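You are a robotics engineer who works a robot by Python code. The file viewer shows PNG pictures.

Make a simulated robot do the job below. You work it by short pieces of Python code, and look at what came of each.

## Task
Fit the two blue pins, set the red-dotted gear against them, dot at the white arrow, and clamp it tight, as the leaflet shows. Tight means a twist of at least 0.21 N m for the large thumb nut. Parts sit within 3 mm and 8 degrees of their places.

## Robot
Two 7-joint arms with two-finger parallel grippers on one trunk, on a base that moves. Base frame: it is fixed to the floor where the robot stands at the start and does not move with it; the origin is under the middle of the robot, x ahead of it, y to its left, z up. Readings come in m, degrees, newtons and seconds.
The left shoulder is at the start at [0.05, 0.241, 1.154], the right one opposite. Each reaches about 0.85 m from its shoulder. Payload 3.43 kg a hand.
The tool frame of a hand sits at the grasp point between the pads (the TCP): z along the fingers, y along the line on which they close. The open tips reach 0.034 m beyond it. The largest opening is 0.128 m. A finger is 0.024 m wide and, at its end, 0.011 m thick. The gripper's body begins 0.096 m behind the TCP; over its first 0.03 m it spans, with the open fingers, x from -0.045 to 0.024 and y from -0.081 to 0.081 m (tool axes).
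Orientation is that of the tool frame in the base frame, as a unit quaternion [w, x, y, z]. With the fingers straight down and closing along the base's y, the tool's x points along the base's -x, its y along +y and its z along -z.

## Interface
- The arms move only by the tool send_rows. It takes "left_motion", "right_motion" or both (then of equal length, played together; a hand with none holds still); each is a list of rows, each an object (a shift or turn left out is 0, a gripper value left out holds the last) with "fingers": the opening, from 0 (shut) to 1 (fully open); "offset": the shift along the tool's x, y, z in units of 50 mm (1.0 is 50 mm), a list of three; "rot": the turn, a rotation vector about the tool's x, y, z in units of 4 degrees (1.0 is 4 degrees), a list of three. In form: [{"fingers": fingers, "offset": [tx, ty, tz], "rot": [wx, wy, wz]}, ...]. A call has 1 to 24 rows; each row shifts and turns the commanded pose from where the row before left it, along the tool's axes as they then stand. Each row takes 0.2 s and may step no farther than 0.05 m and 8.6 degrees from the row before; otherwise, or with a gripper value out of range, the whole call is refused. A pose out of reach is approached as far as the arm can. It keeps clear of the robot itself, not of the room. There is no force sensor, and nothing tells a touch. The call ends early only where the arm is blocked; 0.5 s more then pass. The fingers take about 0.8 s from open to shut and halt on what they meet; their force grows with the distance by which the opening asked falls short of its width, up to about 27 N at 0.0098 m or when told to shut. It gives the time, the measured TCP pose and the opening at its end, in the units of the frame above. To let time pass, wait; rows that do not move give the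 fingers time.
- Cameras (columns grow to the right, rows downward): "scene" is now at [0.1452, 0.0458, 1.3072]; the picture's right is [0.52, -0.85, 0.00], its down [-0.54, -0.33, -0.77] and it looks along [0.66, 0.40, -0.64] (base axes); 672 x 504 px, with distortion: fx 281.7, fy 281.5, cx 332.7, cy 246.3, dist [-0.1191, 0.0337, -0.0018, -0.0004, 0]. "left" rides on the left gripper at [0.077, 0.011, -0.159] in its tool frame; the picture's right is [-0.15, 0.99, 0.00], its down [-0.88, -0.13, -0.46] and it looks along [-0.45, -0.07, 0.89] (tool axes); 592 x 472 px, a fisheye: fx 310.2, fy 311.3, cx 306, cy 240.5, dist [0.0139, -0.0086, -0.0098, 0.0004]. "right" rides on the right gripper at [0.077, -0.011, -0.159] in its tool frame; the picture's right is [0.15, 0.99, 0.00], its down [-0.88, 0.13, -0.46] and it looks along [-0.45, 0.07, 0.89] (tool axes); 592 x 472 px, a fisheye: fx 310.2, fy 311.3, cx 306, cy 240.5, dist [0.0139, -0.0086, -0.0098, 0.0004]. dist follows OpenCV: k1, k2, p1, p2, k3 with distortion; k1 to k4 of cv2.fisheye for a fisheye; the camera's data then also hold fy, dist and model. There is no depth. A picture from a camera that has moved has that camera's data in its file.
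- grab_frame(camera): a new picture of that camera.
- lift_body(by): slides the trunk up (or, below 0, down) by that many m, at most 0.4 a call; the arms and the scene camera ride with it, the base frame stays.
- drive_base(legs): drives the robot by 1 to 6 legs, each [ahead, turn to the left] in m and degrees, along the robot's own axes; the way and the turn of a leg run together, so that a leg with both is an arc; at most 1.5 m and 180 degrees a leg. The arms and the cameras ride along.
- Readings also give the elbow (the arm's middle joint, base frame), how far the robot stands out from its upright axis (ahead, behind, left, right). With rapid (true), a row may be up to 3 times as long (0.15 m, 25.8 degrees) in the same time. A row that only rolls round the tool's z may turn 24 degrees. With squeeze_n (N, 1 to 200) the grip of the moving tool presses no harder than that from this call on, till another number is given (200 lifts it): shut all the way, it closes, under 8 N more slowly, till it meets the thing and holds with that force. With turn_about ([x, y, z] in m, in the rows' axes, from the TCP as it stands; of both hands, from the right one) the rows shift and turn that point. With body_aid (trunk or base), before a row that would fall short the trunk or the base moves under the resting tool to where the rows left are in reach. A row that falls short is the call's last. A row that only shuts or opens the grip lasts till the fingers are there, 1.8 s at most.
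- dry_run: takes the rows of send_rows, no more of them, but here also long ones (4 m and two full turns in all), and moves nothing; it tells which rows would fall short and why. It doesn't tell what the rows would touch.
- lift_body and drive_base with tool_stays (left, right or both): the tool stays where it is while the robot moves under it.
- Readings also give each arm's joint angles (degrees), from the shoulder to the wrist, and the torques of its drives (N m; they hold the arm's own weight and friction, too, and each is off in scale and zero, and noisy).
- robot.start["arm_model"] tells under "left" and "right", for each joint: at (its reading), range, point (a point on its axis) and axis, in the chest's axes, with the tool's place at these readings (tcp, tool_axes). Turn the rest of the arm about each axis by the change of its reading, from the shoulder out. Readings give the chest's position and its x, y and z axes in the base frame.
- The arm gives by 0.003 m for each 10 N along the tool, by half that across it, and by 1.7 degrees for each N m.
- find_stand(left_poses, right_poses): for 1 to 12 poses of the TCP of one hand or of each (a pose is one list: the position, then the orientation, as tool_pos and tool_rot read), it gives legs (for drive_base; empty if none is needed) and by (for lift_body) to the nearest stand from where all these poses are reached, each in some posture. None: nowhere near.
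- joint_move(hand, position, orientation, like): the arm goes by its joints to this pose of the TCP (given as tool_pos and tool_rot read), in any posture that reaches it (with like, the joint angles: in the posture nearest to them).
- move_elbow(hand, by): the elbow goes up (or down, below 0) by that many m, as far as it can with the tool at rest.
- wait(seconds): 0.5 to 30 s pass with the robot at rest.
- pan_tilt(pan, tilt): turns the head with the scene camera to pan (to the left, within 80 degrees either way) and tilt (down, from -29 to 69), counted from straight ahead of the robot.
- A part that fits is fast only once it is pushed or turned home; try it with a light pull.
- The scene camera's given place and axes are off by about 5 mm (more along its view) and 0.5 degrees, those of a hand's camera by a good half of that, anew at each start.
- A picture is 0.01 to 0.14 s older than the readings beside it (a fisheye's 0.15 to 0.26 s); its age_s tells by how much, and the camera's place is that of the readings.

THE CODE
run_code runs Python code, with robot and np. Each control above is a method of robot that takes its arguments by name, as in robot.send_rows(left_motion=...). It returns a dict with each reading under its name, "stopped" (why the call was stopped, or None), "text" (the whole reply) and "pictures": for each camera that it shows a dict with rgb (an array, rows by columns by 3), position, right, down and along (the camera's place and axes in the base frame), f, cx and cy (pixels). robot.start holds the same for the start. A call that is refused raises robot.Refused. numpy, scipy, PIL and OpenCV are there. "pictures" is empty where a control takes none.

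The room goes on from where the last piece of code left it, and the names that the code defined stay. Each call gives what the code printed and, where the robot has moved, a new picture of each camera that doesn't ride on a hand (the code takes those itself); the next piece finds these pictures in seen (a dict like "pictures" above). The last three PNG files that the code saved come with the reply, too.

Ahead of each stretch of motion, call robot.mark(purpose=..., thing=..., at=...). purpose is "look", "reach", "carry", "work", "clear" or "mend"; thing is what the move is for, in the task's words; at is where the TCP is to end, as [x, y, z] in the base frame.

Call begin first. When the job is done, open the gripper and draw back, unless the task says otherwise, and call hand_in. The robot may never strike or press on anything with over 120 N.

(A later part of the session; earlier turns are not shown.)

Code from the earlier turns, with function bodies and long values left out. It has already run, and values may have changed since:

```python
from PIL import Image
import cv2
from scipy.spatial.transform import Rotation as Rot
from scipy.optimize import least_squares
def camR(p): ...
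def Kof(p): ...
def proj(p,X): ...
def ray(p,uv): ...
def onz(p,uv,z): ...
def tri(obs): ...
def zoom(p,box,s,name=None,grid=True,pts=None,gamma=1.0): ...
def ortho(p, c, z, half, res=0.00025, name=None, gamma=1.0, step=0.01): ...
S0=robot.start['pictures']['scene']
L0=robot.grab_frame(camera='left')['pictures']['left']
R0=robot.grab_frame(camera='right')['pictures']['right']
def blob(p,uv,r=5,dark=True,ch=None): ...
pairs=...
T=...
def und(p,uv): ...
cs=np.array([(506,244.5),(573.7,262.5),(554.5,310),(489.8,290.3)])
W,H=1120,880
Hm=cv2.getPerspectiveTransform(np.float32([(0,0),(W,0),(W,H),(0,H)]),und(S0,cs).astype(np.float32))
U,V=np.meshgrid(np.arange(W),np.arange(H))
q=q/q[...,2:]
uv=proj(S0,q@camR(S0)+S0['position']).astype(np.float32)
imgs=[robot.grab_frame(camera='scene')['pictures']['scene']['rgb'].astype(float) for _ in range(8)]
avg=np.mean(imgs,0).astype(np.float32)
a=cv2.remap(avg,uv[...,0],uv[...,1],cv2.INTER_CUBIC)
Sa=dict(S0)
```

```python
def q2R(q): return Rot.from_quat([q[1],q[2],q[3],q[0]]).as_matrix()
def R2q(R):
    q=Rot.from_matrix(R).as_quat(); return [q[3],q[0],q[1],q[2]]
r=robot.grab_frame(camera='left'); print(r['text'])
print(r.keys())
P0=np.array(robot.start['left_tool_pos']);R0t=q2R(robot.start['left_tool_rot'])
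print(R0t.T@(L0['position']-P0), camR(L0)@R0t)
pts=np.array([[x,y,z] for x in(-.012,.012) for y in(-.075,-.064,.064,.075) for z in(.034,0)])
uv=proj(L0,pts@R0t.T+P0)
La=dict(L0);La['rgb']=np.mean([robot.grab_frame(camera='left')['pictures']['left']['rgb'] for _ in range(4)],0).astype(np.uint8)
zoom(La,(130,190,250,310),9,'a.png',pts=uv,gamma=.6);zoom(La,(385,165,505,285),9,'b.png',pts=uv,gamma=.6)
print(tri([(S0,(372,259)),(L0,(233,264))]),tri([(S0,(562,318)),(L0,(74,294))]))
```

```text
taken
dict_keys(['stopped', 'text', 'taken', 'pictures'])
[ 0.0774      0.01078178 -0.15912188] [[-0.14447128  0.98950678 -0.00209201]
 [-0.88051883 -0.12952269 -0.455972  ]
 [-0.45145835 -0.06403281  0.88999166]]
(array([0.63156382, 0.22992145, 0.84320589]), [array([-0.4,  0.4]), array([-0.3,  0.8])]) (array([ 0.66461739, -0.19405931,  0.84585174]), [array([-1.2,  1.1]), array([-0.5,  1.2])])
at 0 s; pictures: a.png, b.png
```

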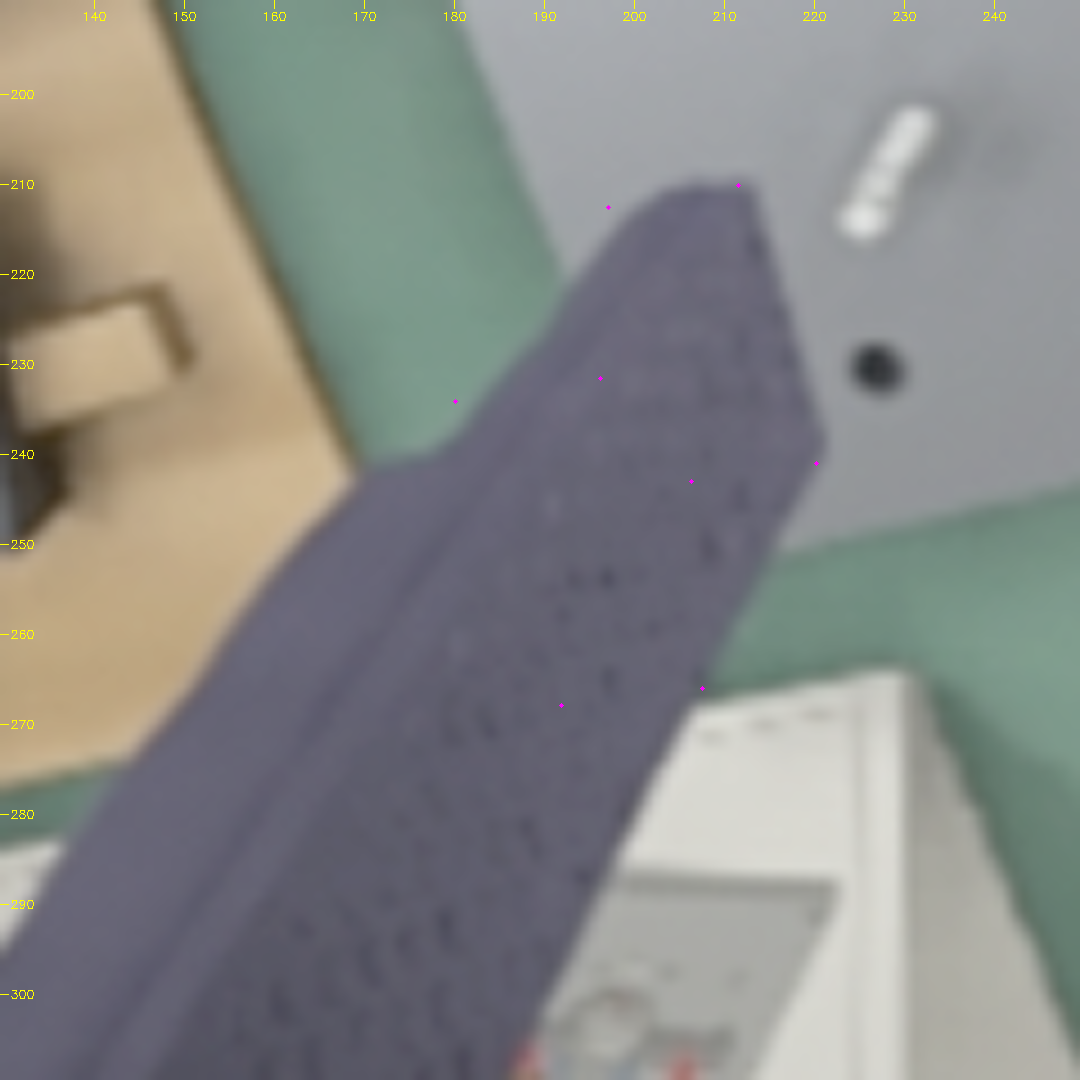

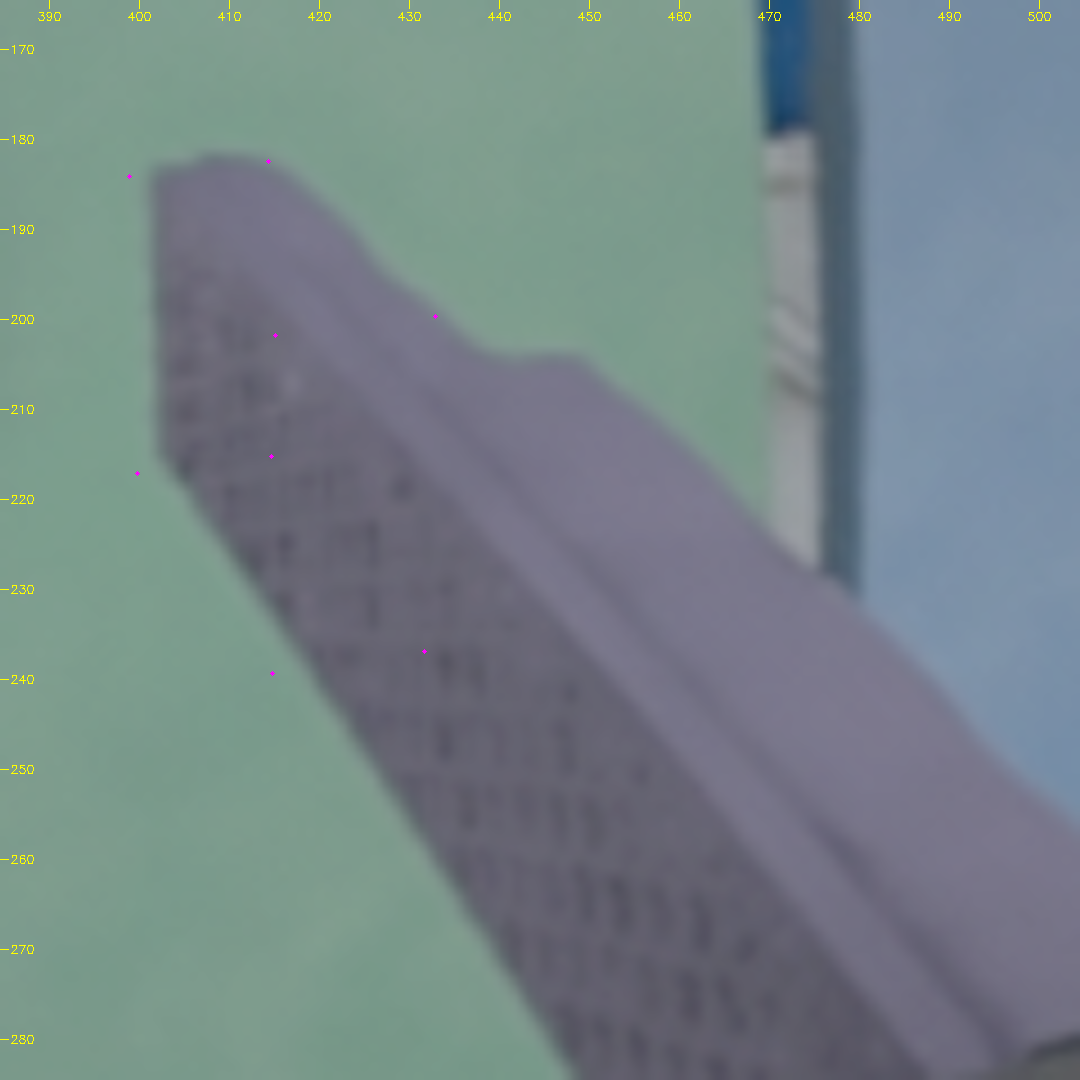

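```python
def Rdown(yaw): return Rot.from_euler('z',yaw,degrees=True).as_matrix()@np.diag([-1.,1,-1])
ST={'P':P0.copy(),'R':Rdown(0),'g':1.0}
LOG=[]
def mkrows(wps,P=None,R=None,g=None,step=0.04,astep=8.0):
    # wps: list of dict(p=,R=,g=,n=) ; straight segments
    P=ST['P'].copy() if P is None else P; R=ST['R'].copy() if R is None else R; g=ST['g'] if g is None else g
    rows=[]
    for w in wps:
        P1=np.array(w.get('p',P),float); R1=w.get('R',R); g1=w.get('g',g)
        rv=Rot.from_matrix(R.T@R1).as_rotvec()
        n=w.get('n') or max(1,int(np.ceil(max(np.linalg.norm(P1-P)/w.get('step',step),np.degrees(np.linalg.norm(rv))/astep)-1e-9)))
        Pa,Ra,ga=P.copy(),R.copy(),g
        for i in range(1,n+1):
            Pn=Pa+(P1-Pa)*i/n; Rn=Ra@Rot.from_rotvec(rv*i/n).as_matrix()
            row={'offset':[float(x) for x in R.T@(Pn-P)/0.05],'rot':[float(x) for x in np.degrees(rv/n)/4]}
            if 'g' in w: row['fingers']=float(ga+(g1-ga)*i/n)
            rows.append(row); P,R=Pn,Rn
        g=g1
    return rows,P,R,g
def yawof(R): return np.degrees(np.arctan2(-R[0,1],R[1,1]))
def report(r):
    Pm=np.array(r['left_tool_pos']);Rm=q2R(r['left_tool_rot'])
    print('t',r['time'],'stopped',r['stopped'],'pos',Pm,'err mm',np.round((Pm-ST['P'])*1000,1),'rot err',np.round(np.degrees(Rot.from_matrix(Rm@ST['R'].T).as_rotvec()),2),'w',r['left_gripper_width'])
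    print('  q',r['left_joint angles'],'tau',r['left_joint torques'],'chest',r['chest position'])
def go(wps,dry=False,**kw):
    global last
    rows,P,R,g=mkrows(wps)
    if dry: print(len(rows),robot.dry_run(left_motion=rows)['text']); return
    r=robot.send_rows(left_motion=rows,**kw)
    ST.update(P=P,R=R,g=g); last=r; LOG.append((r,P.copy(),R.copy())); report(r); return r
FR={}
def snap(name,n=3):
    ps=[robot.grab_frame(camera='left')['pictures']['left'] for _ in range(n+1)][1:]
    p=dict(ps[-1]); p['rgb']=np.mean([q['rgb'] for q in ps],0).round().astype(np.uint8)
    p['Pc']=ST['P'].copy();p['Rc']=ST['R'].copy();p['Pm']=np.array(last['left_tool_pos']);p['Rm']=q2R(last['left_tool_rot']);p['w']=last['left_gripper_width']
    FR[name]=p; return p
def curve(Pa,Pb,Pc,n):
    # quadratic bezier points, eased
    out=[]
    for i in range(1,n+1):
        t=i/n; t=0.5*t+0.5*(3*t*t-2*t**3)
        out.append((1-t)**2*np.array(Pa)+2*t*(1-t)*np.array(Pb)+t*t*np.array(Pc))
    return out
def flow(ctrl,yaw0,yaw1,n,g=None,g0=None):
    # bezier through control points, yaw and fingers blended on the way
    from math import comb
    C=[ST['P']]+[np.array(c,float) for c in ctrl]; m=len(C)-1
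    ts=np.linspace(0,1,400); B=sum(np.outer(comb(m,k)*(1-ts)**(m-k)*ts**k,C[k]) for k in range(m+1))
    s=np.r_[0,np.cumsum(np.linalg.norm(np.diff(B,axis=0),axis=1))]; s/=s[-1]
    w=[]; g0=ST['g'] if g0 is None else g0
    for i in range(1,n+1):
        t=i/n; e=0.55*t+0.45*(3*t*t-2*t**3)
        d={'p':np.array([np.interp(e,s,B[:,k]) for k in range(3)]),'R':Rdown(yaw0+(yaw1-yaw0)*t),'n':1}
        if g is not None: d['g']=g0+(g-g0)*t
        w.append(d)
    return w
YAW=5.5
tgt=[0.433,0.078,0.975]
w=flow([[0.44,0.10,1.10],tgt],0,YAW,11,g=0.36)
go(w,dry=True)
robot.mark(purpose='reach',thing='first blue pin',at=tgt)
go(w)
p=snap('A1'); zoom(p,(0,0,592,472),2,'a.png')
print(p['Rm'].T@(p['position']-p['Pm']))
```

```text
11 left hand would fall short: row 8, 9, 10 (row 8: joint 1, 2 at its end (1 is at the shoulder); short by 0.011 m and 0.0 degrees; another posture of the arm reaches the last pose; with body_aid the robot looks for a place from which the rows are in reach)
t 2.2 stopped None pos [0.4351 0.1275 1.0525] err mm [ 2.1 49.5 77.5] rot err [ 0.01 -0.11 -1.6 ] w 0.0683
  q [-66.5, 146.8, 84.5, 99.7, 110.6, -94.1, 70.3] tau [8.08, -0.3, 7.38, -2.02, 0.04, 0.13, -0.08] chest [-0.0005, 0.0005, 1.1545]
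[ 0.07673419  0.01065262 -0.15965449]
at 2 s; pictures: scene, a.png
```

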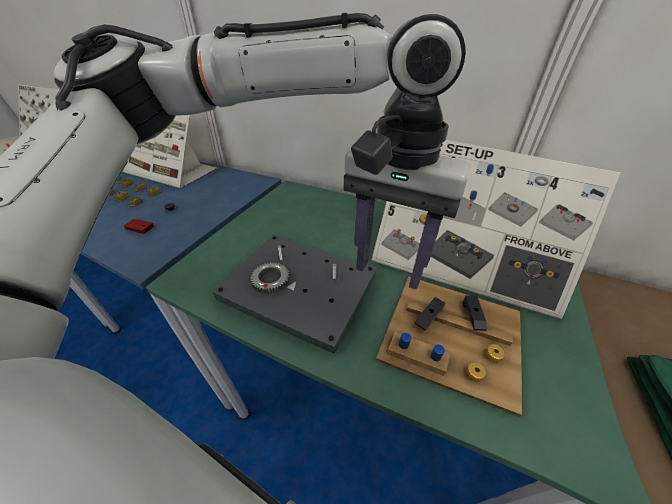

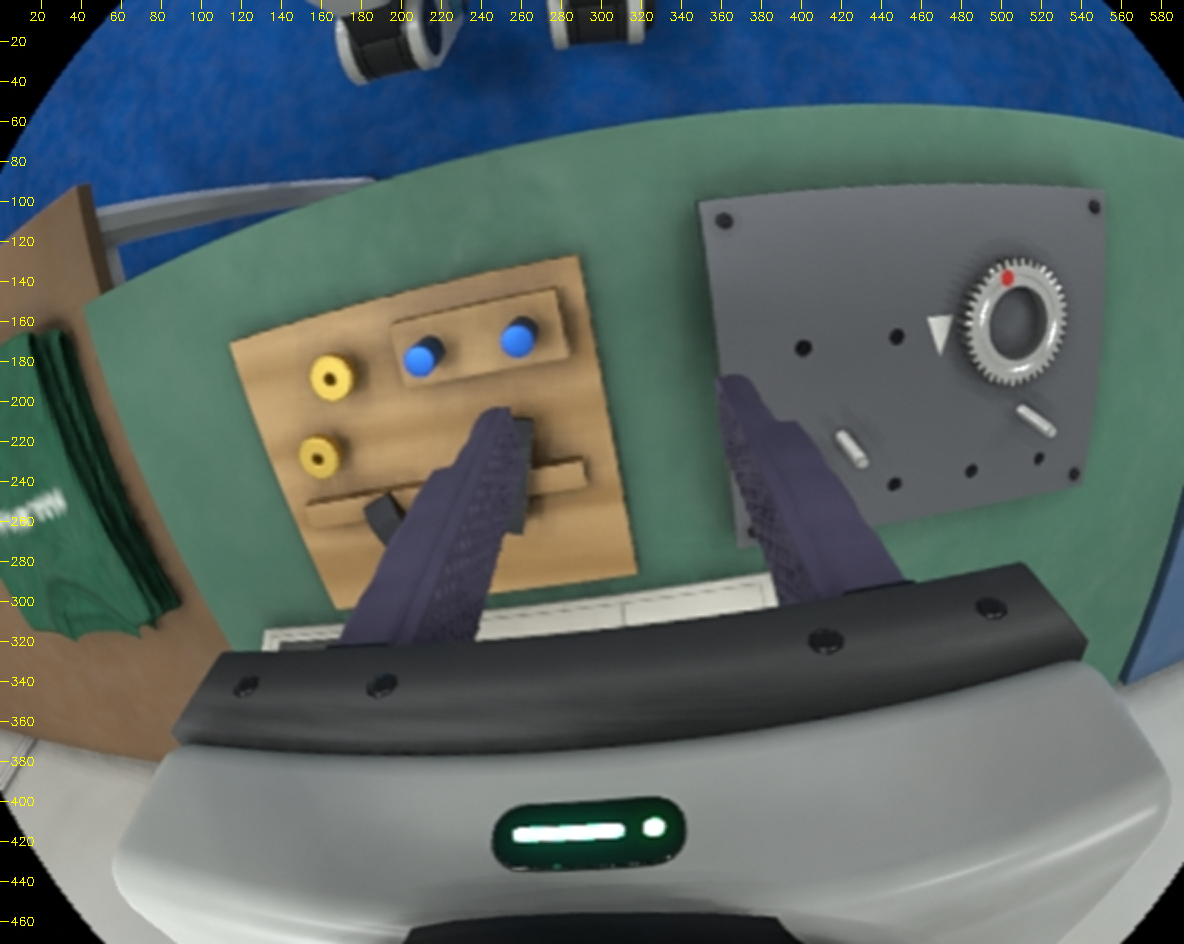

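```python
print(last['text'])
AM=robot.start['arm_model']['left']
at=np.array(AM['at']);rng=np.array(AM['range']);pt=np.array(AM['point']);ax=np.array(AM['axis']);ax/=np.linalg.norm(ax,axis=1)[:,None]
def fk(q,chest=np.array([0,0,1.154])):
    R=np.eye(3);t=np.zeros(3);el=None
    for i in range(7):
        Ri=Rot.from_rotvec(ax[i]*np.radians(q[i]-at[i])).as_matrix()
        if i==3: el=R@pt[3]+t+chest
        t=t+R@(pt[i]-Ri@pt[i]);R=R@Ri
    return R@np.array(AM['tcp'])+t+chest, R@np.array(AM['tool_axes']).T, el
print(fk(last['left_joint angles']))
def ik(P,R,q0,q3=None,chest=np.array([0,0,1.154])):
    def f(q):
        p,r,_=fk(q,chest); e=[*(p-P)*100,*Rot.from_matrix(r@R.T).as_rotvec()*20]
        if q3 is not None: e.append((q[2]-q3)*0.05)
        return np.r_[e,(q-q0)*1e-4]
    s=least_squares(f,np.clip(q0,rng[:,0]+1,rng[:,1]-1),bounds=(rng[:,0],rng[:,1]))
    return s.x,np.linalg.norm(fk(s.x,chest)[0]-P)
places={'pinA':(.433,.078,.91),'pinB':(.44,.02,.91),'pinBup':(.44,.02,.98),'nutA':(.45,-.05,.89),'nutB':(.50,-.073,.89),'nutBup':(.50,-.073,.97),'clB':(.572,-.022,.89),'clBup':(.572,-.022,.97),'h2':(.54,.366,.91),'sL':(.497,.4,.93),'sR':(.51,.264,.93),'gear':(.435,.38,.91)}
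for k,P in places.items():
    print(k)
    for q3 in (20,45,70,95):
        q,e=ik(np.array(P),Rdown(YAW),np.array([-30,120,q3,80,120,-90,40.]),q3)
        print('   ',np.round(q),round(e*1000,1),np.round(fk(q)[2],2))
print(robot.find_stand(left_poses=[list(P)+R2q(Rdown(YAW)) for P in places.values()])['text'])
```

```text
time: 2.2
left_tool_pos: [0.4351, 0.1275, 1.0525]
left_tool_rot: [0.001, -0.034, 0.999, 0.0]
left_gripper_width: 0.0683
left_joint angles: [-66.5, 146.8, 84.5, 99.7, 110.6, -94.1, 70.3]
left_joint torques: [8.08, -0.3, 7.38, -2.02, 0.04, 0.13, -0.08]
left_elbow: [0.2999, 0.3947, 1.2617]
left hand out of reach, approached as far as the arm can: row 8 (row 8: joint 1, 2 at its end (1 is at the shoulder); short by 0.01 m and 0.0 degrees)
right_tool_pos: [0.2969, -0.3726, 1.1139]
right_tool_rot: [0.0, 0.0, 1.0, 0.0]
right_gripper_width: 0.1282
right_joint angles: [14.8, 122.7, 7.1, 119.6, -50.9, 92.8, -151.7]
right_joint torques: [4.32, 11.85, 4.68, -4.74, 0.07, 0.03, 0.03]
right_elbow: [0.0262, -0.5021, 1.3239]
left joints allow a turn about the tool's z of: [240.0, -100.0]
trunk travel left (down, up): [-0.325, 0.076]
robot x, y, heading: [-0.0018, -0.0037, -0.0]
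stands out: [0.482, 0.28, 0.455, 0.575]
chest position: [-0.0005, 0.0005, 1.1545]
chest axes: [[1.0, 0.0, 0.0003], [0.0, 1.0, 0.0001], [-0.0003, -0.0001, 1.0]]
head pan, tilt: [31.3, 39.5]
(array([0.43583741, 0.12825117, 1.05246918]), array([[-9.97557505e-01, -6.98497712e-02, -2.88104428e-04],
       [-6.98498031e-02,  9.97557543e-01,  6.70131608e-05],
       [ 2.82699888e-04,  8.69535154e-05, -9.99999966e-01]]), array([0.29869731, 0.39421371, 1.26002353]))
pinA
    [-66. 147.  61. 112. 103. -60.  77.] 27.8 [0.3  0.4  1.25]
    [-66. 147.  61. 112. 103. -61.  77.] 28.1 [0.3  0.4  1.25]
    [-66. 147.  61. 112. 103. -61.  77.] 28.3 [0.3  0.4  1.25]
    [-66. 147.  62. 112. 103. -61.  77.] 28.6 [0.3  0.4  1.25]
pinB
    [-66. 147.  62. 114. 102. -54.  79.] 55.8 [0.3  0.4  1.26]
    [-66. 147.  62. 114. 102. -54.  79.] 56.1 [0.3  0.4  1.26]
    [-66. 147.  62. 114. 102. -54.  80.] 56.4 [0.3  0.4  1.26]
    [-66. 147.  63. 114. 102. -55.  80.] 56.7 [0.3  0.4  1.26]
pinBup
    [-66. 147.  73. 110. 107. -66.  79.] 44.7 [0.3  0.39 1.26]
    [-66. 147.  73. 110. 107. -66.  79.] 44.8 [0.3  0.39 1.26]
    [-66. 147.  73. 110. 107. -66.  79.] 45.0 [0.3  0.39 1.26]
    [-66. 147.  74. 111. 107. -67.  79.] 45.2 [0.3  0.39 1.26]
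nutA
    [-66. 147.  60. 116. 100. -43.  82.] 101.4 [0.3  0.4  1.25]
    [-66. 147.  60. 116. 100. -43.  82.] 101.7 [0.3  0.4  1.25]
    [-66. 147.  60. 116. 100. -44.  82.] 101.9 [0.3  0.4  1.25]
    [-66. 147.  61. 116. 100. -44.  82.] 102.2 [0.3  0.4  1.25]
nutB
    [-66. 147.  59. 112. 101. -39.  78.] 126.9 [0.3  0.4  1.25]
    [-66. 147.  59. 112. 101. -40.  78.] 127.2 [0.3  0.4  1.25]
    [-66. 147.  60. 112. 101. -40.  78.] 127.4 [0.3  0.4  1.25]
    [-66. 147.  60. 112. 100. -40.  78.] 127.6 [0.3  0.4  1.25]
nutBup
    [-66. 147.  69. 109. 105. -49.  77.] 105.1 [0.3  0.39 1.26]
    [-66. 147.  70. 109. 105. -50.  77.] 105.3 [0.3  0.39 1.26]
    [-66. 147.  70. 109. 105. -50.  77.] 105.5 [0.3  0.39 1.26]
    [-66. 147.  70. 109. 105. -50.  77.] 105.8 [0.3  0.39 1.26]
clB
    [-66. 147.  57. 103. 104. -40.  68.] 119.5 [0.3  0.4  1.25]
    [-66. 147.  57. 103. 104. -41.  68.] 119.7 [0.3  0.4  1.25]
    [-66. 147.  57. 103. 104. -41.  68.] 119.9 [0.3  0.4  1.25]
    [-66. 147.  57. 103. 104. -41.  68.] 120.1 [0.3  0.4  1.25]
clBup
    [-66. 147.  67. 100. 107. -51.  67.] 98.3 [0.3  0.39 1.26]
    [-66. 147.  67. 100. 107. -51.  67.] 98.6 [0.3  0.39 1.26]
    [-66. 147.  67. 100. 106. -51.  67.] 98.8 [0.3  0.39 1.26]
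    [-66. 147.  67. 100. 106. -52.  67.] 99.0 [0.3  0.39 1.26]
h2
    [-55. 147.  21.  76. 136. -59.  17.] 0.1 [0.28 0.4  1.29]
    [-65. 136.  45.  76. 115. -70.  26.] 0.0 [0.27 0.45 1.24]
    [-66. 134.  48.  77. 113. -71.  27.] 1.6 [0.26 0.45 1.23]
    [-66. 134.  49.  77. 112. -72.  27.] 3.3 [0.26 0.45 1.23]
sL
    [-47. 137.  20.  86. 128. -61.  19.] 0.0 [0.23 0.45 1.3 ]
    [-58. 125.  45.  86. 110. -74.  26.] 0.0 [0.22 0.49 1.24]
    [-66. 122.  58.  86. 103. -80.  28.] 0.7 [0.22 0.5  1.22]
    [-66. 121.  58.  86. 103. -80.  28.] 2.0 [0.21 0.5  1.22]
sR
    [-54. 147.  35.  90. 124. -61.  39.] 1.2 [0.27 0.4  1.3 ]
    [-59. 142.  45.  90. 116. -67.  43.] 0.0 [0.28 0.42 1.27]
    [-66. 138.  57.  90. 108. -74.  46.] 0.7 [0.27 0.44 1.24]
    [-66. 138.  57.  90. 108. -74.  46.] 2.1 [0.27 0.44 1.24]
gear
    [-41. 128.  20. 103. 114. -60.  32.] 0.0 [0.19 0.48 1.29]
    [-56. 115.  45. 103. 101. -74.  37.] 0.0 [0.18 0.52 1.22]
    [-66. 112.  59. 104.  97. -80.  38.] 0.6 [0.17 0.52 1.2 ]
    [-66. 112.  59. 104.  96. -80.  38.] 1.8 [0.17 0.52 1.2 ]
legs: [[0.0, -45.0], [0.1061, 0.0], [0.0, 45.0]]
by: 0.0
at 2 s; pictures: scene
```

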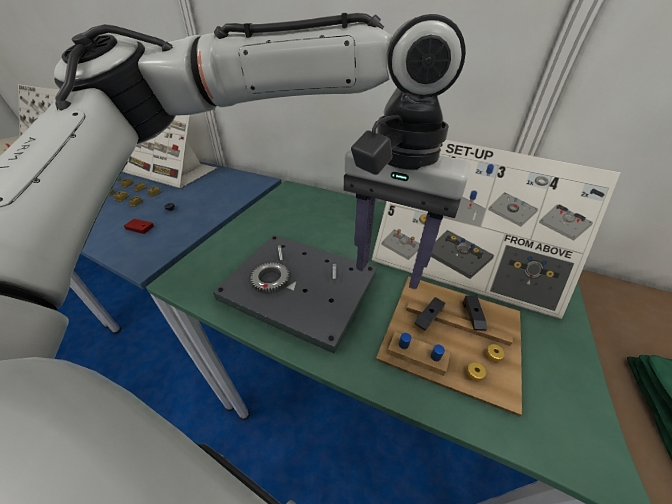

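```python
def best(P,R,q0=np.array([-40,120,45,90,115,-70,30.]),chest=np.array([0,0,1.154])):
    mid=rng.mean(1);hw=(rng[:,1]-rng[:,0])/2
    def f(q):
        p,r,_=fk(q,chest); m=hw-np.abs(q-mid)
        return np.r_[(p-P)*1000,Rot.from_matrix(r@R.T).as_rotvec()*200,np.exp(-m[:6]/10)*2]
    s=least_squares(f,q0,bounds=(rng[:,0],rng[:,1]))
    return s.x,np.linalg.norm(fk(s.x,chest)[0]-P),(hw-np.abs(s.x-mid))[:6].min()
for hd in(-20,-25,-30,-35):
    Rz=Rot.from_euler('z',-hd,degrees=True).as_matrix(); print('heading',hd)
    for k,P in places.items():
        q,e,m=best(Rz@np.array(P),Rdown(YAW-hd)); print('  ',k,np.round(q),round(e*1000,1),round(m))
```

```text
heading -20
   pinA [-53. 135.  43. 122. 104. -62.  88.] 0.0 12
   pinB [-60. 144.  52. 114. 105. -64.  92.] 0.1 3
   pinBup [-56. 141.  60. 113. 112. -75.  90.] 0.0 6
   nutA [-66. 147.  57. 110. 103. -59.  94.] 21.4 0
   nutB [-66. 147.  55. 103. 105. -56.  86.] 36.1 0
   nutBup [-66. 147.  68.  99. 108. -72.  86.] 23.6 0
   clB [-66. 147.  51.  91. 111. -58.  72.] 25.4 0
   clBup [-66. 147.  63.  85. 111. -75.  71.] 13.9 0
   h2 [-17. 105.   2.  96. 104. -73.  32.] 0.0 42
   sL [ -43.   80.   52.  102.   85. -100.   30.] 0.0 15
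   sR [-28. 110.  18. 110. 104. -74.  51.] 0.0 34
   gear [ -49.   69.   58.  118.   81. -102.   35.] 0.0 13
heading -25
   pinA [-47. 129.  37. 127. 102. -62.  91.] 0.0 17
   pinB [-55. 138.  47. 119. 105. -63.  95.] 0.0 9
   pinBup [-50. 135.  55. 118. 112. -74.  92.] 0.0 12
   nutA [-66. 147.  55. 109. 103. -63.  98.] 4.2 0
   nutB [-66. 147.  54. 101. 107. -60.  89.] 16.8 0
   nutBup [-66. 147.  67.  96. 109. -77.  88.] 5.8 0
   clB [-66. 147.  48.  87. 113. -63.  72.] 5.9 0
   clBup [-62. 146.  56.  84. 115. -76.  71.] 0.1 1
   h2 [-40.  80.  46.  99.  83. -96.  32.] 0.0 19
   sL [ -50.   71.   64.  105.   81. -104.   28.] 0.0 11
   sR [-29.  89.  32. 113.  90. -93.  53.] 0.0 22
   gear [ -54.   60.   67.  120.   79. -106.   33.] 0.0 9
heading -30
   pinA [-40. 121.  30. 131. 100. -64.  92.] 0.0 13
   pinB [-50. 132.  40. 124. 103. -62.  97.] 0.0 15
   pinBup [-44. 128.  49. 123. 112. -74.  94.] 0.0 19
   nutA [-61. 144.  49. 113. 104. -61. 100.] 0.1 3
   nutB [-65. 147.  50. 100. 109. -63.  90.] 0.1 0
   nutBup [-60. 144.  58.  99. 113. -75.  89.] 0.0 3
   clB [-62. 143.  41.  91. 115. -61.  73.] 0.1 4
   clBup [-57. 140.  50.  90. 116. -74.  73.] 0.0 7
   h2 [ -48.   71.   59.  101.   79. -102.   30.] 0.0 13
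   sL [ -55.   63.   73.  106.   79. -108.   25.] 0.0 7
   sR [ -46.   77.   54.  116.   86. -101.   52.] 0.0 14
   gear [ -57.   52.   74.  121.   78. -109.   29.] 0.0 6
heading -35
   pinA [-30. 112.  21. 135.  96. -69.  94.] 0.0 9
   pinB [-44. 125.  34. 129. 101. -63.  99.] 0.0 15
   pinBup [-37. 122.  42. 127. 110. -76.  96.] 0.0 17
   nutA [-56. 138.  43. 118. 103. -59. 102.] 0.0 9
   nutB [-60. 142.  44. 105. 109. -60.  92.] 0.0 5
   nutBup [-54. 138.  52. 105. 113. -73.  91.] 0.0 9
   clB [-56. 137.  35.  96. 114. -60.  75.] 0.0 10
   clBup [-51. 133.  43.  96. 115. -73.  75.] 0.0 14
   h2 [ -53.   63.   68.  103.   76. -105.   27.] 0.0 10
   sL [ -58.   55.   80.  108.   77. -110.   22.] 0.0 5
   sR [ -52.   68.   65.  119.   83. -106.   50.] 0.0 9
   gear [ -60.   44.   80.  122.   77. -110.   26.] 0.0 5
at 2 s; pictures: none, as the robot has not moved
```

```python
import time
def rotv(a,t):
    K=np.array([[0,-a[2],a[1]],[a[2],0,-a[0]],[-a[1],a[0],0]]);return np.eye(3)+np.sin(t)*K+(1-np.cos(t))*K@K
TCP=np.array(AM['tcp']);TA=np.array(AM['tool_axes']).T
def fk(q,chest=np.array([0,0,1.154])):
    R=np.eye(3);t=np.zeros(3);el=None
    for i in range(7):
        Ri=rotv(ax[i],np.radians(q[i]-at[i]))
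        if i==3: el=R@pt[3]+t+chest
        t=t+R@(pt[i]-Ri@pt[i]);R=R@Ri
    return R@TCP+t+chest, R@TA, el
key=['pinA','nutA','nutB','nutBup','clB','h2','sL','sR','gear']
print('other branch')
for k in key:
    q,e,m=best(np.array(places[k]),Rdown(YAW),q0=np.array([120,30,-100,90,110,-80,60.])); print('  ',k,np.round(q),round(e*1000,1),round(m),np.round(fk(q)[2],2))
for hd,d,dz in[(-30,.05,0),(-30,.05,.06),(-35,.05,.06),(-35,0,.06),(-30,0,.06),(-40,0,.06),(-40,0,0),(-30,.08,.06),(-35,0,-.06)]:
    Rz=Rot.from_euler('z',-hd,degrees=True).as_matrix(); o=[]
    for k in key:
        q,e,m=best(Rz@np.array(places[k])-[d,0,0],Rdown(YAW-hd),chest=np.array([0,0,1.154+dz])); o.append((k,round(m) if e<.001 else -1))
    print(hd,d,dz,o)
for dx,dy,hd in[(0,-.15,0),(0,-.2,0),(0.03,-.15,-10),(0.05,-.1,-15),(0,-.25,0)]:
    Rz=Rot.from_euler('z',-hd,degrees=True).as_matrix(); o=[]
    for k in key:
        q,e,m=best(Rz@(np.array(places[k])-[dx,dy,0]),Rdown(YAW-hd)); o.append((k,round(m) if e<.001 else -1))
    print(dx,dy,hd,o)
```

```text
other branch
   pinA [ 103.   25. -107.  102.   99.  -77.   80.] 0.0 38 [0.33 0.35 1.21]
   nutA [  94.    2. -100.   79.   95.  -81.   82.] 0.0 25 [0.36 0.23 1.17]
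   nutB [ 89.  -6. -95.  59.  92. -85.  71.] 0.0 17 [0.36 0.19 1.15]
   nutBup [101.  -6. -98.  59. 104. -88.  69.] 0.0 17 [0.35 0.19 1.21]
   clB [ 89.  -7. -95.  41.  93. -86.  53.] 0.0 16 [0.36 0.19 1.15]
   h2 [ 101.   50. -109.   76.   99.  -81.   29.] 0.0 34 [0.26 0.47 1.19]
   sL [ 106.   60. -111.   86.   99.  -84.   29.] 0.0 31 [0.22 0.5  1.19]
   sR [ 105.   45. -110.   90.  101.  -81.   47.] 0.0 34 [0.28 0.45 1.21]
   gear [ 105.   69. -109.  103.   94.  -83.   38.] 0.0 32 [0.17 0.52 1.18]
-30 0.05 0 [('pinA', 3), ('nutA', 6), ('nutB', 3), ('nutBup', 7), ('clB', 9), ('h2', 10), ('sL', 5), ('sR', 9), ('gear', 4)]
-30 0.05 0.06 [('pinA', 5), ('nutA', 1), ('nutB', -1), ('nutBup', 5), ('clB', 4), ('h2', 16), ('sL', 11), ('sR', 15), ('gear', 10)]
-35 0.05 0.06 [('pinA', 1), ('nutA', 6), ('nutB', 4), ('nutBup', 11), ('clB', 9), ('h2', 13), ('sL', 9), ('sR', 12), ('gear', 8)]
-35 0 0.06 [('pinA', 11), ('nutA', 4), ('nutB', 1), ('nutBup', 7), ('clB', 4), ('h2', 16), ('sL', 11), ('sR', 16), ('gear', 10)]
-30 0 0.06 [('pinA', 15), ('nutA', -1), ('nutB', -1), ('nutBup', 1), ('clB', -1), ('h2', 20), ('sL', 14), ('sR', 21), ('gear', 12)]
-40 0 0.06 [('pinA', 7), ('nutA', 8), ('nutB', 6), ('nutBup', 13), ('clB', 9), ('h2', 13), ('sL', 9), ('sR', 12), ('gear', 9)]
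-40 0 0 [('pinA', 5), ('nutA', 15), ('nutB', 12), ('nutBup', 16), ('clB', 16), ('h2', 7), ('sL', 3), ('sR', 6), ('gear', 3)]
-30 0.08 0.06 [('pinA', -1), ('nutA', 2), ('nutB', 1), ('nutBup', 7), ('clB', 6), ('h2', 14), ('sL', 9), ('sR', 13), ('gear', 9)]
-35 0 -0.06 [('pinA', 10), ('nutA', 12), ('nutB', 8), ('nutBup', 10), ('clB', 13), ('h2', 3), ('sL', -1), ('sR', 3), ('gear', -1)]
0 -0.15 0 [('pinA', 8), ('nutA', -1), ('nutB', -1), ('nutBup', -1), ('clB', -1), ('h2', 4), ('sL', 14), ('sR', 14), ('gear', 27)]
0 -0.2 0 [('pinA', 14), ('nutA', -1), ('nutB', -1), ('nutBup', -1), ('clB', -1), ('h2', -1), ('sL', 8), ('sR', 14), ('gear', 25)]
0.03 -0.15 -10 [('pinA', 18), ('nutA', 3), ('nutB', -1), ('nutBup', 1), ('clB', 0), ('h2', 31), ('sL', 40), ('sR', 38), ('gear', 16)]
0.05 -0.1 -15 [('pinA', 10), ('nutA', 2), ('nutB', -1), ('nutBup', 1), ('clB', 1), ('h2', 22), ('sL', 13), ('sR', 33), ('gear', 10)]
0 -0.25 0 [('pinA', 19), ('nutA', 3), ('nutB', -1), ('nutBup', 0), ('clB', -1), ('h2', -1), ('sL', -1), ('sR', 13), ('gear', 19)]
at 2 s; pictures: none, as the robot has not moved
```

```python
qa=np.array(last['left_joint angles'])
for tg in([0.433,0.078,1.0],[0.44,0.13,1.05]):
    qb,e,m=best(np.array(tg),Rdown(YAW),q0=np.array([120,30,-100,90,110,-80,60.])); print(np.round(qb),e,m)
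    for t in np.linspace(0,1,11):
        p,r,el=fk(qa+(qb-qa)*t); print(round(t,1),np.round(p,3),np.round(r[:,2],2),np.round(el,2))
```

```text
[ 118.   24. -109.  100.  114.  -79.   75.] 2.445414865729047e-08 35.58154143571488
0.0 [0.436 0.128 1.052] [-0.  0. -1.] [0.3  0.39 1.26]
0.1 [0.462 0.26  1.089] [ 0.1   0.1  -0.99] [0.23 0.45 1.3 ]
0.2 [0.446 0.374 1.108] [ 0.14  0.08 -0.99] [0.15 0.5  1.3 ]
0.3 [0.416 0.444 1.09 ] [ 0.17 -0.05 -0.98] [0.09 0.53 1.26]
0.4 [0.402 0.454 1.045] [ 0.2  -0.25 -0.95] [0.06 0.55 1.2 ]
0.5 [0.415 0.407 1.001] [ 0.19 -0.46 -0.87] [0.08 0.55 1.14]
0.6 [0.439 0.316 0.982] [ 0.11 -0.61 -0.79] [0.13 0.53 1.09]
0.7 [0.451 0.211 0.988] [-0.02 -0.65 -0.76] [0.2  0.5  1.09]
0.8 [0.441 0.121 0.999] [-0.13 -0.55 -0.83] [0.27 0.46 1.13]
0.9 [0.427 0.072 1.   ] [-0.13 -0.32 -0.94] [0.31 0.41 1.2 ]
1.0 [0.433 0.078 1.   ] [ 0. -0. -1.] [0.31 0.35 1.28]
[ 126.   30. -112.   99.  120.  -84.   66.] 8.345717711983073e-08 31.409509606688587
0.0 [0.436 0.128 1.052] [-0.  0. -1.] [0.3  0.39 1.26]
0.1 [0.46  0.258 1.093] [ 0.1   0.11 -0.99] [0.23 0.45 1.31]
0.2 [0.443 0.371 1.118] [ 0.14  0.09 -0.99] [0.15 0.49 1.31]
0.3 [0.411 0.441 1.107] [ 0.17 -0.04 -0.98] [0.09 0.53 1.27]
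0.4 [0.395 0.456 1.068] [ 0.2  -0.24 -0.95] [0.06 0.55 1.21]
0.5 [0.406 0.416 1.028] [ 0.19 -0.44 -0.88] [0.07 0.55 1.15]
0.6 [0.43  0.336 1.012] [ 0.12 -0.59 -0.8 ] [0.12 0.54 1.11]
0.7 [0.444 0.242 1.018] [-0.01 -0.63 -0.78] [0.19 0.52 1.11]
0.8 [0.441 0.162 1.031] [-0.11 -0.53 -0.84] [0.25 0.48 1.15]
0.9 [0.433 0.121 1.038] [-0.11 -0.31 -0.94] [0.28 0.43 1.22]
1.0 [0.44 0.13 1.05] [ 0. -0. -1.] [0.28 0.38 1.31]
at 2 s; pictures: none, as the robot has not moved
```

```python
tg=[0.433,0.078,1.02]
qb,e,m=best(np.array(tg),Rdown(YAW),q0=np.array([120,30,-100,90,110,-80,60.]))
robot.mark(purpose='reach',thing='first blue pin',at=tg)
try:
    r=robot.joint_move(hand='left',position=tg,orientation=[float(x) for x in R2q(Rdown(YAW))],like=[float(x) for x in qb])
    last=r; ST.update(P=np.array(tg),R=Rdown(YAW),g=r['left_gripper_width']/0.128); report(r); print(r['text'])
except robot.Refused as ex: print('refused',ex)
```

```text
refused it found no way there; nothing moved
at 2 s; pictures: scene
```

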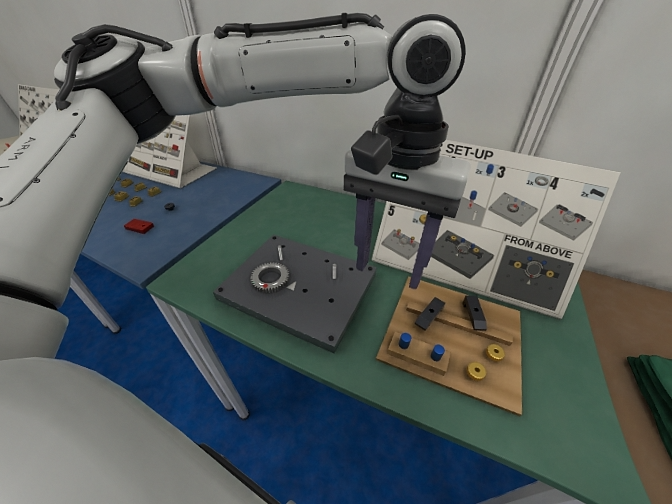

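```python
done=False
for y in(0.2,0.25,0.30,0.35,0.40):
    tg=[0.44,y,1.04]
    qb,e,m=best(np.array(tg),Rdown(YAW),q0=np.array([120,30,-100,90,110,-80,60.]))
    path=np.array([fk(qa+(qb-qa)*t)[0] for t in np.linspace(0,1,21)])
    print(y,np.round(qb),path.min(0).round(3),path.max(0).round(3))
    robot.mark(purpose='mend',thing='arm posture to reach the blue pins',at=tg)
    try:
        r=robot.joint_move(hand='left',position=tg,orientation=[float(x) for x in R2q(Rdown(YAW))],like=[float(x) for x in qb])
        last=r; ST.update(P=np.array(tg),R=Rdown(YAW),g=r['left_gripper_width']/0.128); report(r); print(r['text']); done=True; break
    except robot.Refused as ex: print('refused',ex)
if done:
    p=snap('B1'); zoom(p,(0,0,592,472),2,'a.png')
    print(p['Rm'].T@(p['position']-p['Pm']))
```

```text
0.2 [ 126.   42. -114.  103.  116.  -86.   60.] [0.384 0.128 1.003] [0.459 0.467 1.12 ]
t 8.9 stopped None pos [0.4393 0.2003 1.0401] err mm [-0.7  0.3  0.1] rot err [0.   0.   0.23] w 0.0683
  q [122.9, 42.8, -110.1, 103.2, 113.6, -87.9, 61.4] tau [7.31, -1.87, 7.41, -2.35, -0.12, 0.07, -0.01] chest [-0.0002, 0.0005, 1.154]
time: 8.9
left_tool_pos: [0.4393, 0.2003, 1.0401]
left_tool_rot: [0.0, -0.05, 0.999, 0.0]
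left_gripper_width: 0.0683
left_joint angles: [122.9, 42.8, -110.1, 103.2, 113.6, -87.9, 61.4]
left_joint torques: [7.31, -1.87, 7.41, -2.35, -0.12, 0.07, -0.01]
left_elbow: [0.2575, 0.4397, 1.2808]
right_tool_pos: [0.2972, -0.3727, 1.1138]
right_tool_rot: [0.0, 0.0, 1.0, 0.0]
right_gripper_width: 0.1282
right_joint angles: [14.8, 123.0, 7.0, 119.5, -50.8, 92.7, -151.9]
right_joint torques: [4.76, 10.97, 4.61, -4.47, 0.07, 0.04, 0.03]
right_elbow: [0.0261, -0.5005, 1.3233]
trunk travel left (down, up): [-0.325, 0.076]
robot x, y, heading: [-0.0018, -0.0037, -0.0]
stands out: [0.487, 0.28, 0.507, 0.574]
chest position: [-0.0002, 0.0005, 1.154]
chest axes: [[1.0, 0.0, 0.0], [0.0, 1.0, 0.0001], [0.0, -0.0001, 1.0]]
head pan, tilt: [31.3, 39.6]
[ 0.07789766  0.01093272 -0.1586    ]
at 9 s; pictures: scene, a.png
```

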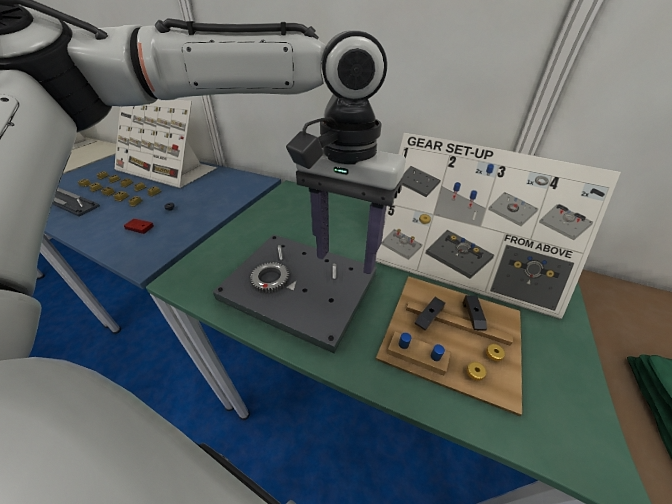

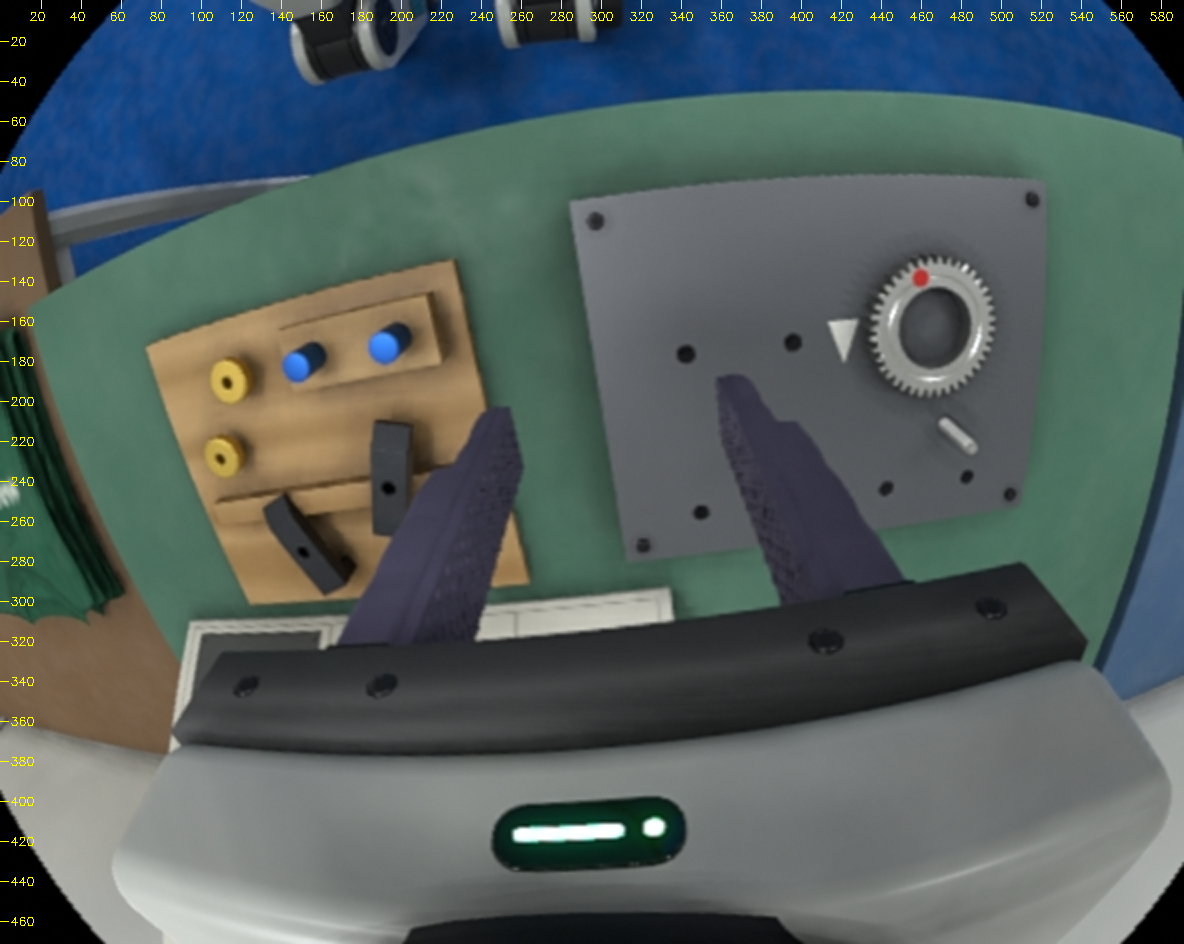

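```python
L0['Pc']=P0;L0['Rc']=Rdown(0);L0['Pm']=P0;L0['Rm']=R0t;FR['L0']=L0
for k,p in FR.items(): print(k,p['Rc'].T@(p['position']-p['Pc']),np.degrees(Rot.from_matrix(camR(p)@p['Rc']).as_rotvec()),np.degrees(Rot.from_matrix(camR(p)@p['Rm']).as_rotvec()))
def bluetop(p,uv,r=12):
    u0,v0=map(int,np.round(uv)); a=p['rgb'][v0-r:v0+r+1,u0-r:u0+r+1].astype(float)
    b=a[...,2]-a[...,0]; B=a[...,2]
    top=np.median(B[r-2:r+3,r-2:r+3])
    w=np.clip((B-0.55*top)/(0.3*top),0,1)*(b>30)
    Y,X=np.mgrid[v0-r:v0+r+1,u0-r:u0+r+1]
    return np.array([(w*X).sum()/w.sum(),(w*Y).sum()/w.sum()])
OB={}
def add(n,f,uv): OB.setdefault(n,{})[f]=np.array(uv,float)
for k,(a,b) in pairs.items(): add(k,'L0',blob(L0,b,5))
for k,uv in {'cNR':(361.5,110),'cNL':(546.5,102.5),'n4':(401,173),'n3':(447.5,167.5),'h3':(446.5,241),'h2':(485,235),'h1':(519,228.5),'cFL':(536.5,236.5)}.items(): add(k,'A1',blob(FR['A1'],uv,6 if k not in('cFL','cNL') else 4))
for k,uv in {'cNR':(297.5,110),'cNL':(515.5,99),'n4':(342.5,176),'n3':(396,170),'h4':(350,255.5),'h2':(442,243.5),'h1':(482.5,237.5),'cFL':(504,246.5)}.items(): add(k,'B1',blob(FR['B1'],uv,6 if k not in('cFL','cNL') else 4))
for k,d in {'pinA':{'L0':(109.3,184),'A1':(257.5,169.5),'B1':(191,173)},'pinB':{'L0':(86.5,194),'A1':(209,179.5),'B1':(147.5,182.5)}}.items():
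    for f,uv in d.items(): add(k,f,bluetop(FR[f],uv))
for k,d in {'nutA':{'L0':(70.6,202.2),'A1':(164.5,189),'B1':(113,191)},'nutB':{'L0':(72.3,229.3),'A1':(158.5,229),'B1':(110,229)},'clA':{'L0':(122,232.7),'B1':(194,243.5)},'clB':{'L0':(101.4,260.3),'B1':(151,275.5)}}.items():
    for f,uv in d.items(): add(k,f,blob(FR[f],uv,3 if f=='L0' else 4))
for k,d in OB.items():
    X,e=tri([(FR[f],uv) for f,uv in d.items()]); print(k,X.round(4),np.array(e).tolist())
tour=[{'p':[.433,.078,.98]},{'p':[.433,.078,.91]},{'p':[.433,.078,.98]},{'p':[.54,.366,.98]},{'p':[.54,.366,.91]},{'p':[.54,.366,.98]},{'p':[.50,-.073,.98]},{'p':[.50,-.073,.89]},{'p':[.572,-.022,.89]},{'p':[.572,-.022,.98]},{'p':[.497,.4,.98]},{'p':[.497,.4,.92]}]
go([dict(t,n=1) for t in tour],dry=True)
```

```text
A1 [ 0.06989048  0.06188361 -0.237     ] [ 19.87078529  23.69843385 -97.81800516] [ 20.02117495  23.23287792 -96.27161723]
B1 [ 0.07860904  0.01098492 -0.1587    ] [ 20.17404695  23.24684332 -96.27437589] [ 20.13923301  23.30125896 -96.49904823]
L0 [ 0.0774  0.0111 -0.1591] [ 20.09759494  23.23399109 -96.26377893] [ 20.18206069  23.13914722 -96.29292184]
cNL [0.3557 0.447  0.8743] [[0.2, -0.3], [1.2, -0.2], [-1.6, 0.5]]
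cNR [0.3799 0.1925 0.8705] [[0.3, -0.5], [1.1, -0.3], [-1.6, 0.9]]
cFL [0.5503 0.4658 0.8742] [[0.2, 0.1], [1.1, -0.3], [-1.5, 0.1]]
h1 [0.5358 0.4262 0.8727] [[0.3, 0.1], [1.2, -0.2], [-1.5, 0.1]]
h2 [0.5417 0.3665 0.8723] [[0.3, 0.1], [1.1, -0.4], [-1.5, 0.2]]
h3 [0.5486 0.3062 0.8694] [[-0.0, 0.3], [0.0, -0.4]]
h4 [0.5516 0.2481 0.8735] [[0.0, -0.3], [-0.1, 0.3]]
n3 [0.4481 0.2977 0.8706] [[0.3, -0.2], [1.1, -0.4], [-1.5, 0.6]]
n4 [0.4539 0.2377 0.8698] [[0.3, -0.3], [1.0, -0.4], [-1.5, 0.8]]
pinA [0.4342 0.0756 0.8886] [[0.3, -0.4], [0.7, -0.5], [-1.3, 1.0]]
pinB [0.4398 0.0186 0.8872] [[0.4, -0.5], [0.7, -0.5], [-1.3, 1.1]]
nutA [ 0.4502 -0.0512  0.8639] [[0.4, -0.4], [0.7, -0.5], [-1.3, 0.9]]
nutB [ 0.503  -0.0753  0.8636] [[0.4, -0.2], [0.6, -0.8], [-1.2, 0.9]]
clA [0.523  0.0589 0.8796] [[0.1, -0.5], [-0.2, 0.7]]
clB [ 0.5695 -0.0177  0.878 ] [[0.2, -0.5], [-0.3, 0.7]]
12 every row is in reach
at 9 s; pictures: scene
```

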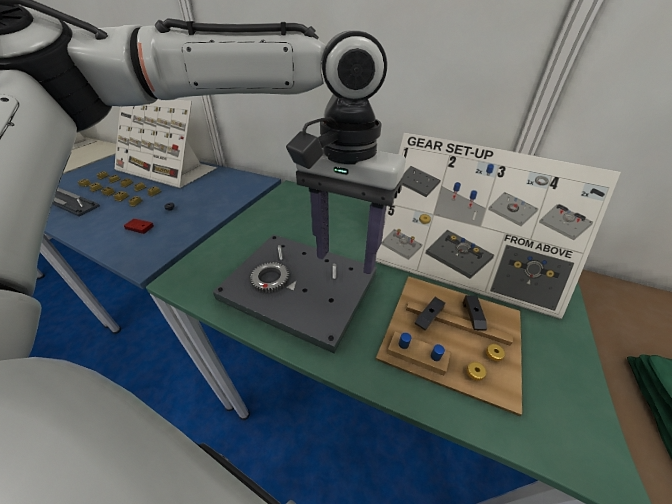

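```python
tgt=[0.434,0.076,0.955]
robot.mark(purpose='reach',thing='first blue pin',at=[0.434,0.076,0.905])
go(flow([[0.434,0.08,1.02],tgt],YAW,YAW,6,g=0.34))
p=snap('A2'); zoom(p,(120,90,470,330),4,'a.png')
print(p['Rc'].T@(p['position']-p['Pc']),np.degrees(Rot.from_matrix(camR(p)@p['Rc']).as_rotvec()))
```

```text
t 10.7 stopped None pos [0.4348 0.0752 0.9557] err mm [ 0.8 -0.8  0.7] rot err [-0.11 -0.12  0.23] w 0.0431
  q [113.1, 23.1, -111.5, 100.8, 109.1, -74.9, 76.9] tau [8.57, 0.51, 7.56, -1.9, -0.08, 0.08, -0.03] chest [-0.0002, 0.0006, 1.1547]
[ 0.07823964  0.01064796 -0.1587    ] [ 20.10114503  23.48179412 -96.172048  ]
at 11 s; pictures: scene, a.png
```

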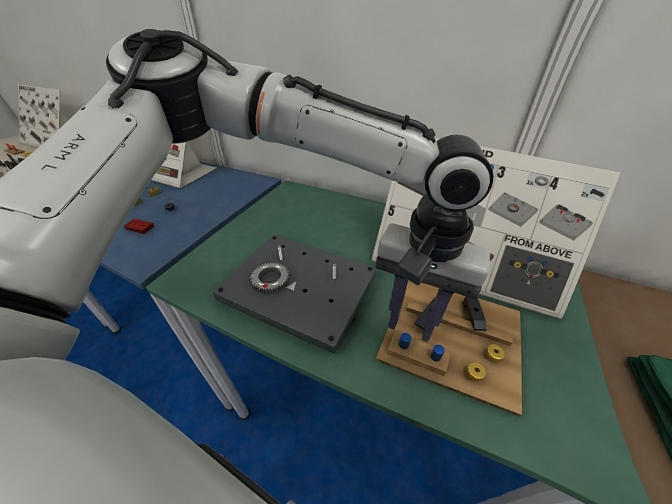

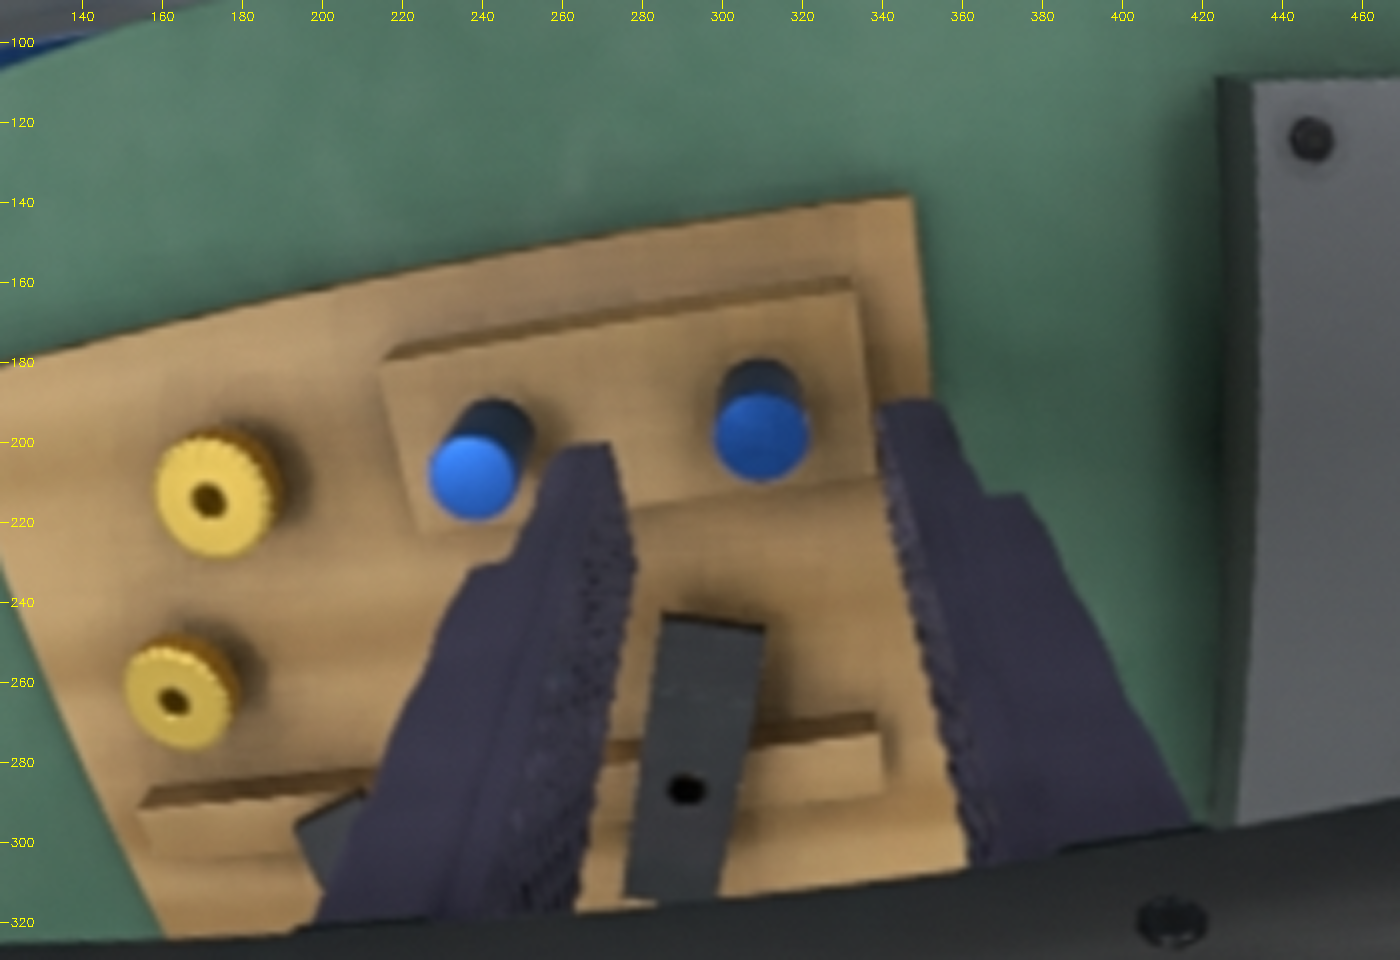

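```python
p=FR['A2']
add('pinA','A2',bluetop(p,(310,198.5),16)); add('pinB','A2',bluetop(p,(237.7,209),16))
add('nutA','A2',blob(p,(171.5,214.5),7)); add('nutB','A2',blob(p,(163,265),7)); add('clA','A2',blob(p,(291,287),7)); add('cNR','A2',blob(p,(447,124),9))
zoom(p,(400,90,592,320),4,'a.png')
zoom(p,(255,175,365,245),12,'b.png',gamma=.7)
print({k:d.get('A2') for k,d in OB.items()})
```

```text
{'cNL': None, 'cNR': array([447.32634238, 124.59418693]), 'cFL': None, 'h1': None, 'h2': None, 'h3': None, 'h4': None, 'n3': None, 'n4': None, 'pinA': array([309.64319499, 198.45013255]), 'pinB': array([237.18124911, 208.48472229]), 'nutA': array([171.75059782, 214.73629744]), 'nutB': array([163.04663828, 264.97878503]), 'clA': array([291.1449849 , 287.13840993]), 'clB': None}
at 11 s; pictures: a.png, b.png
```

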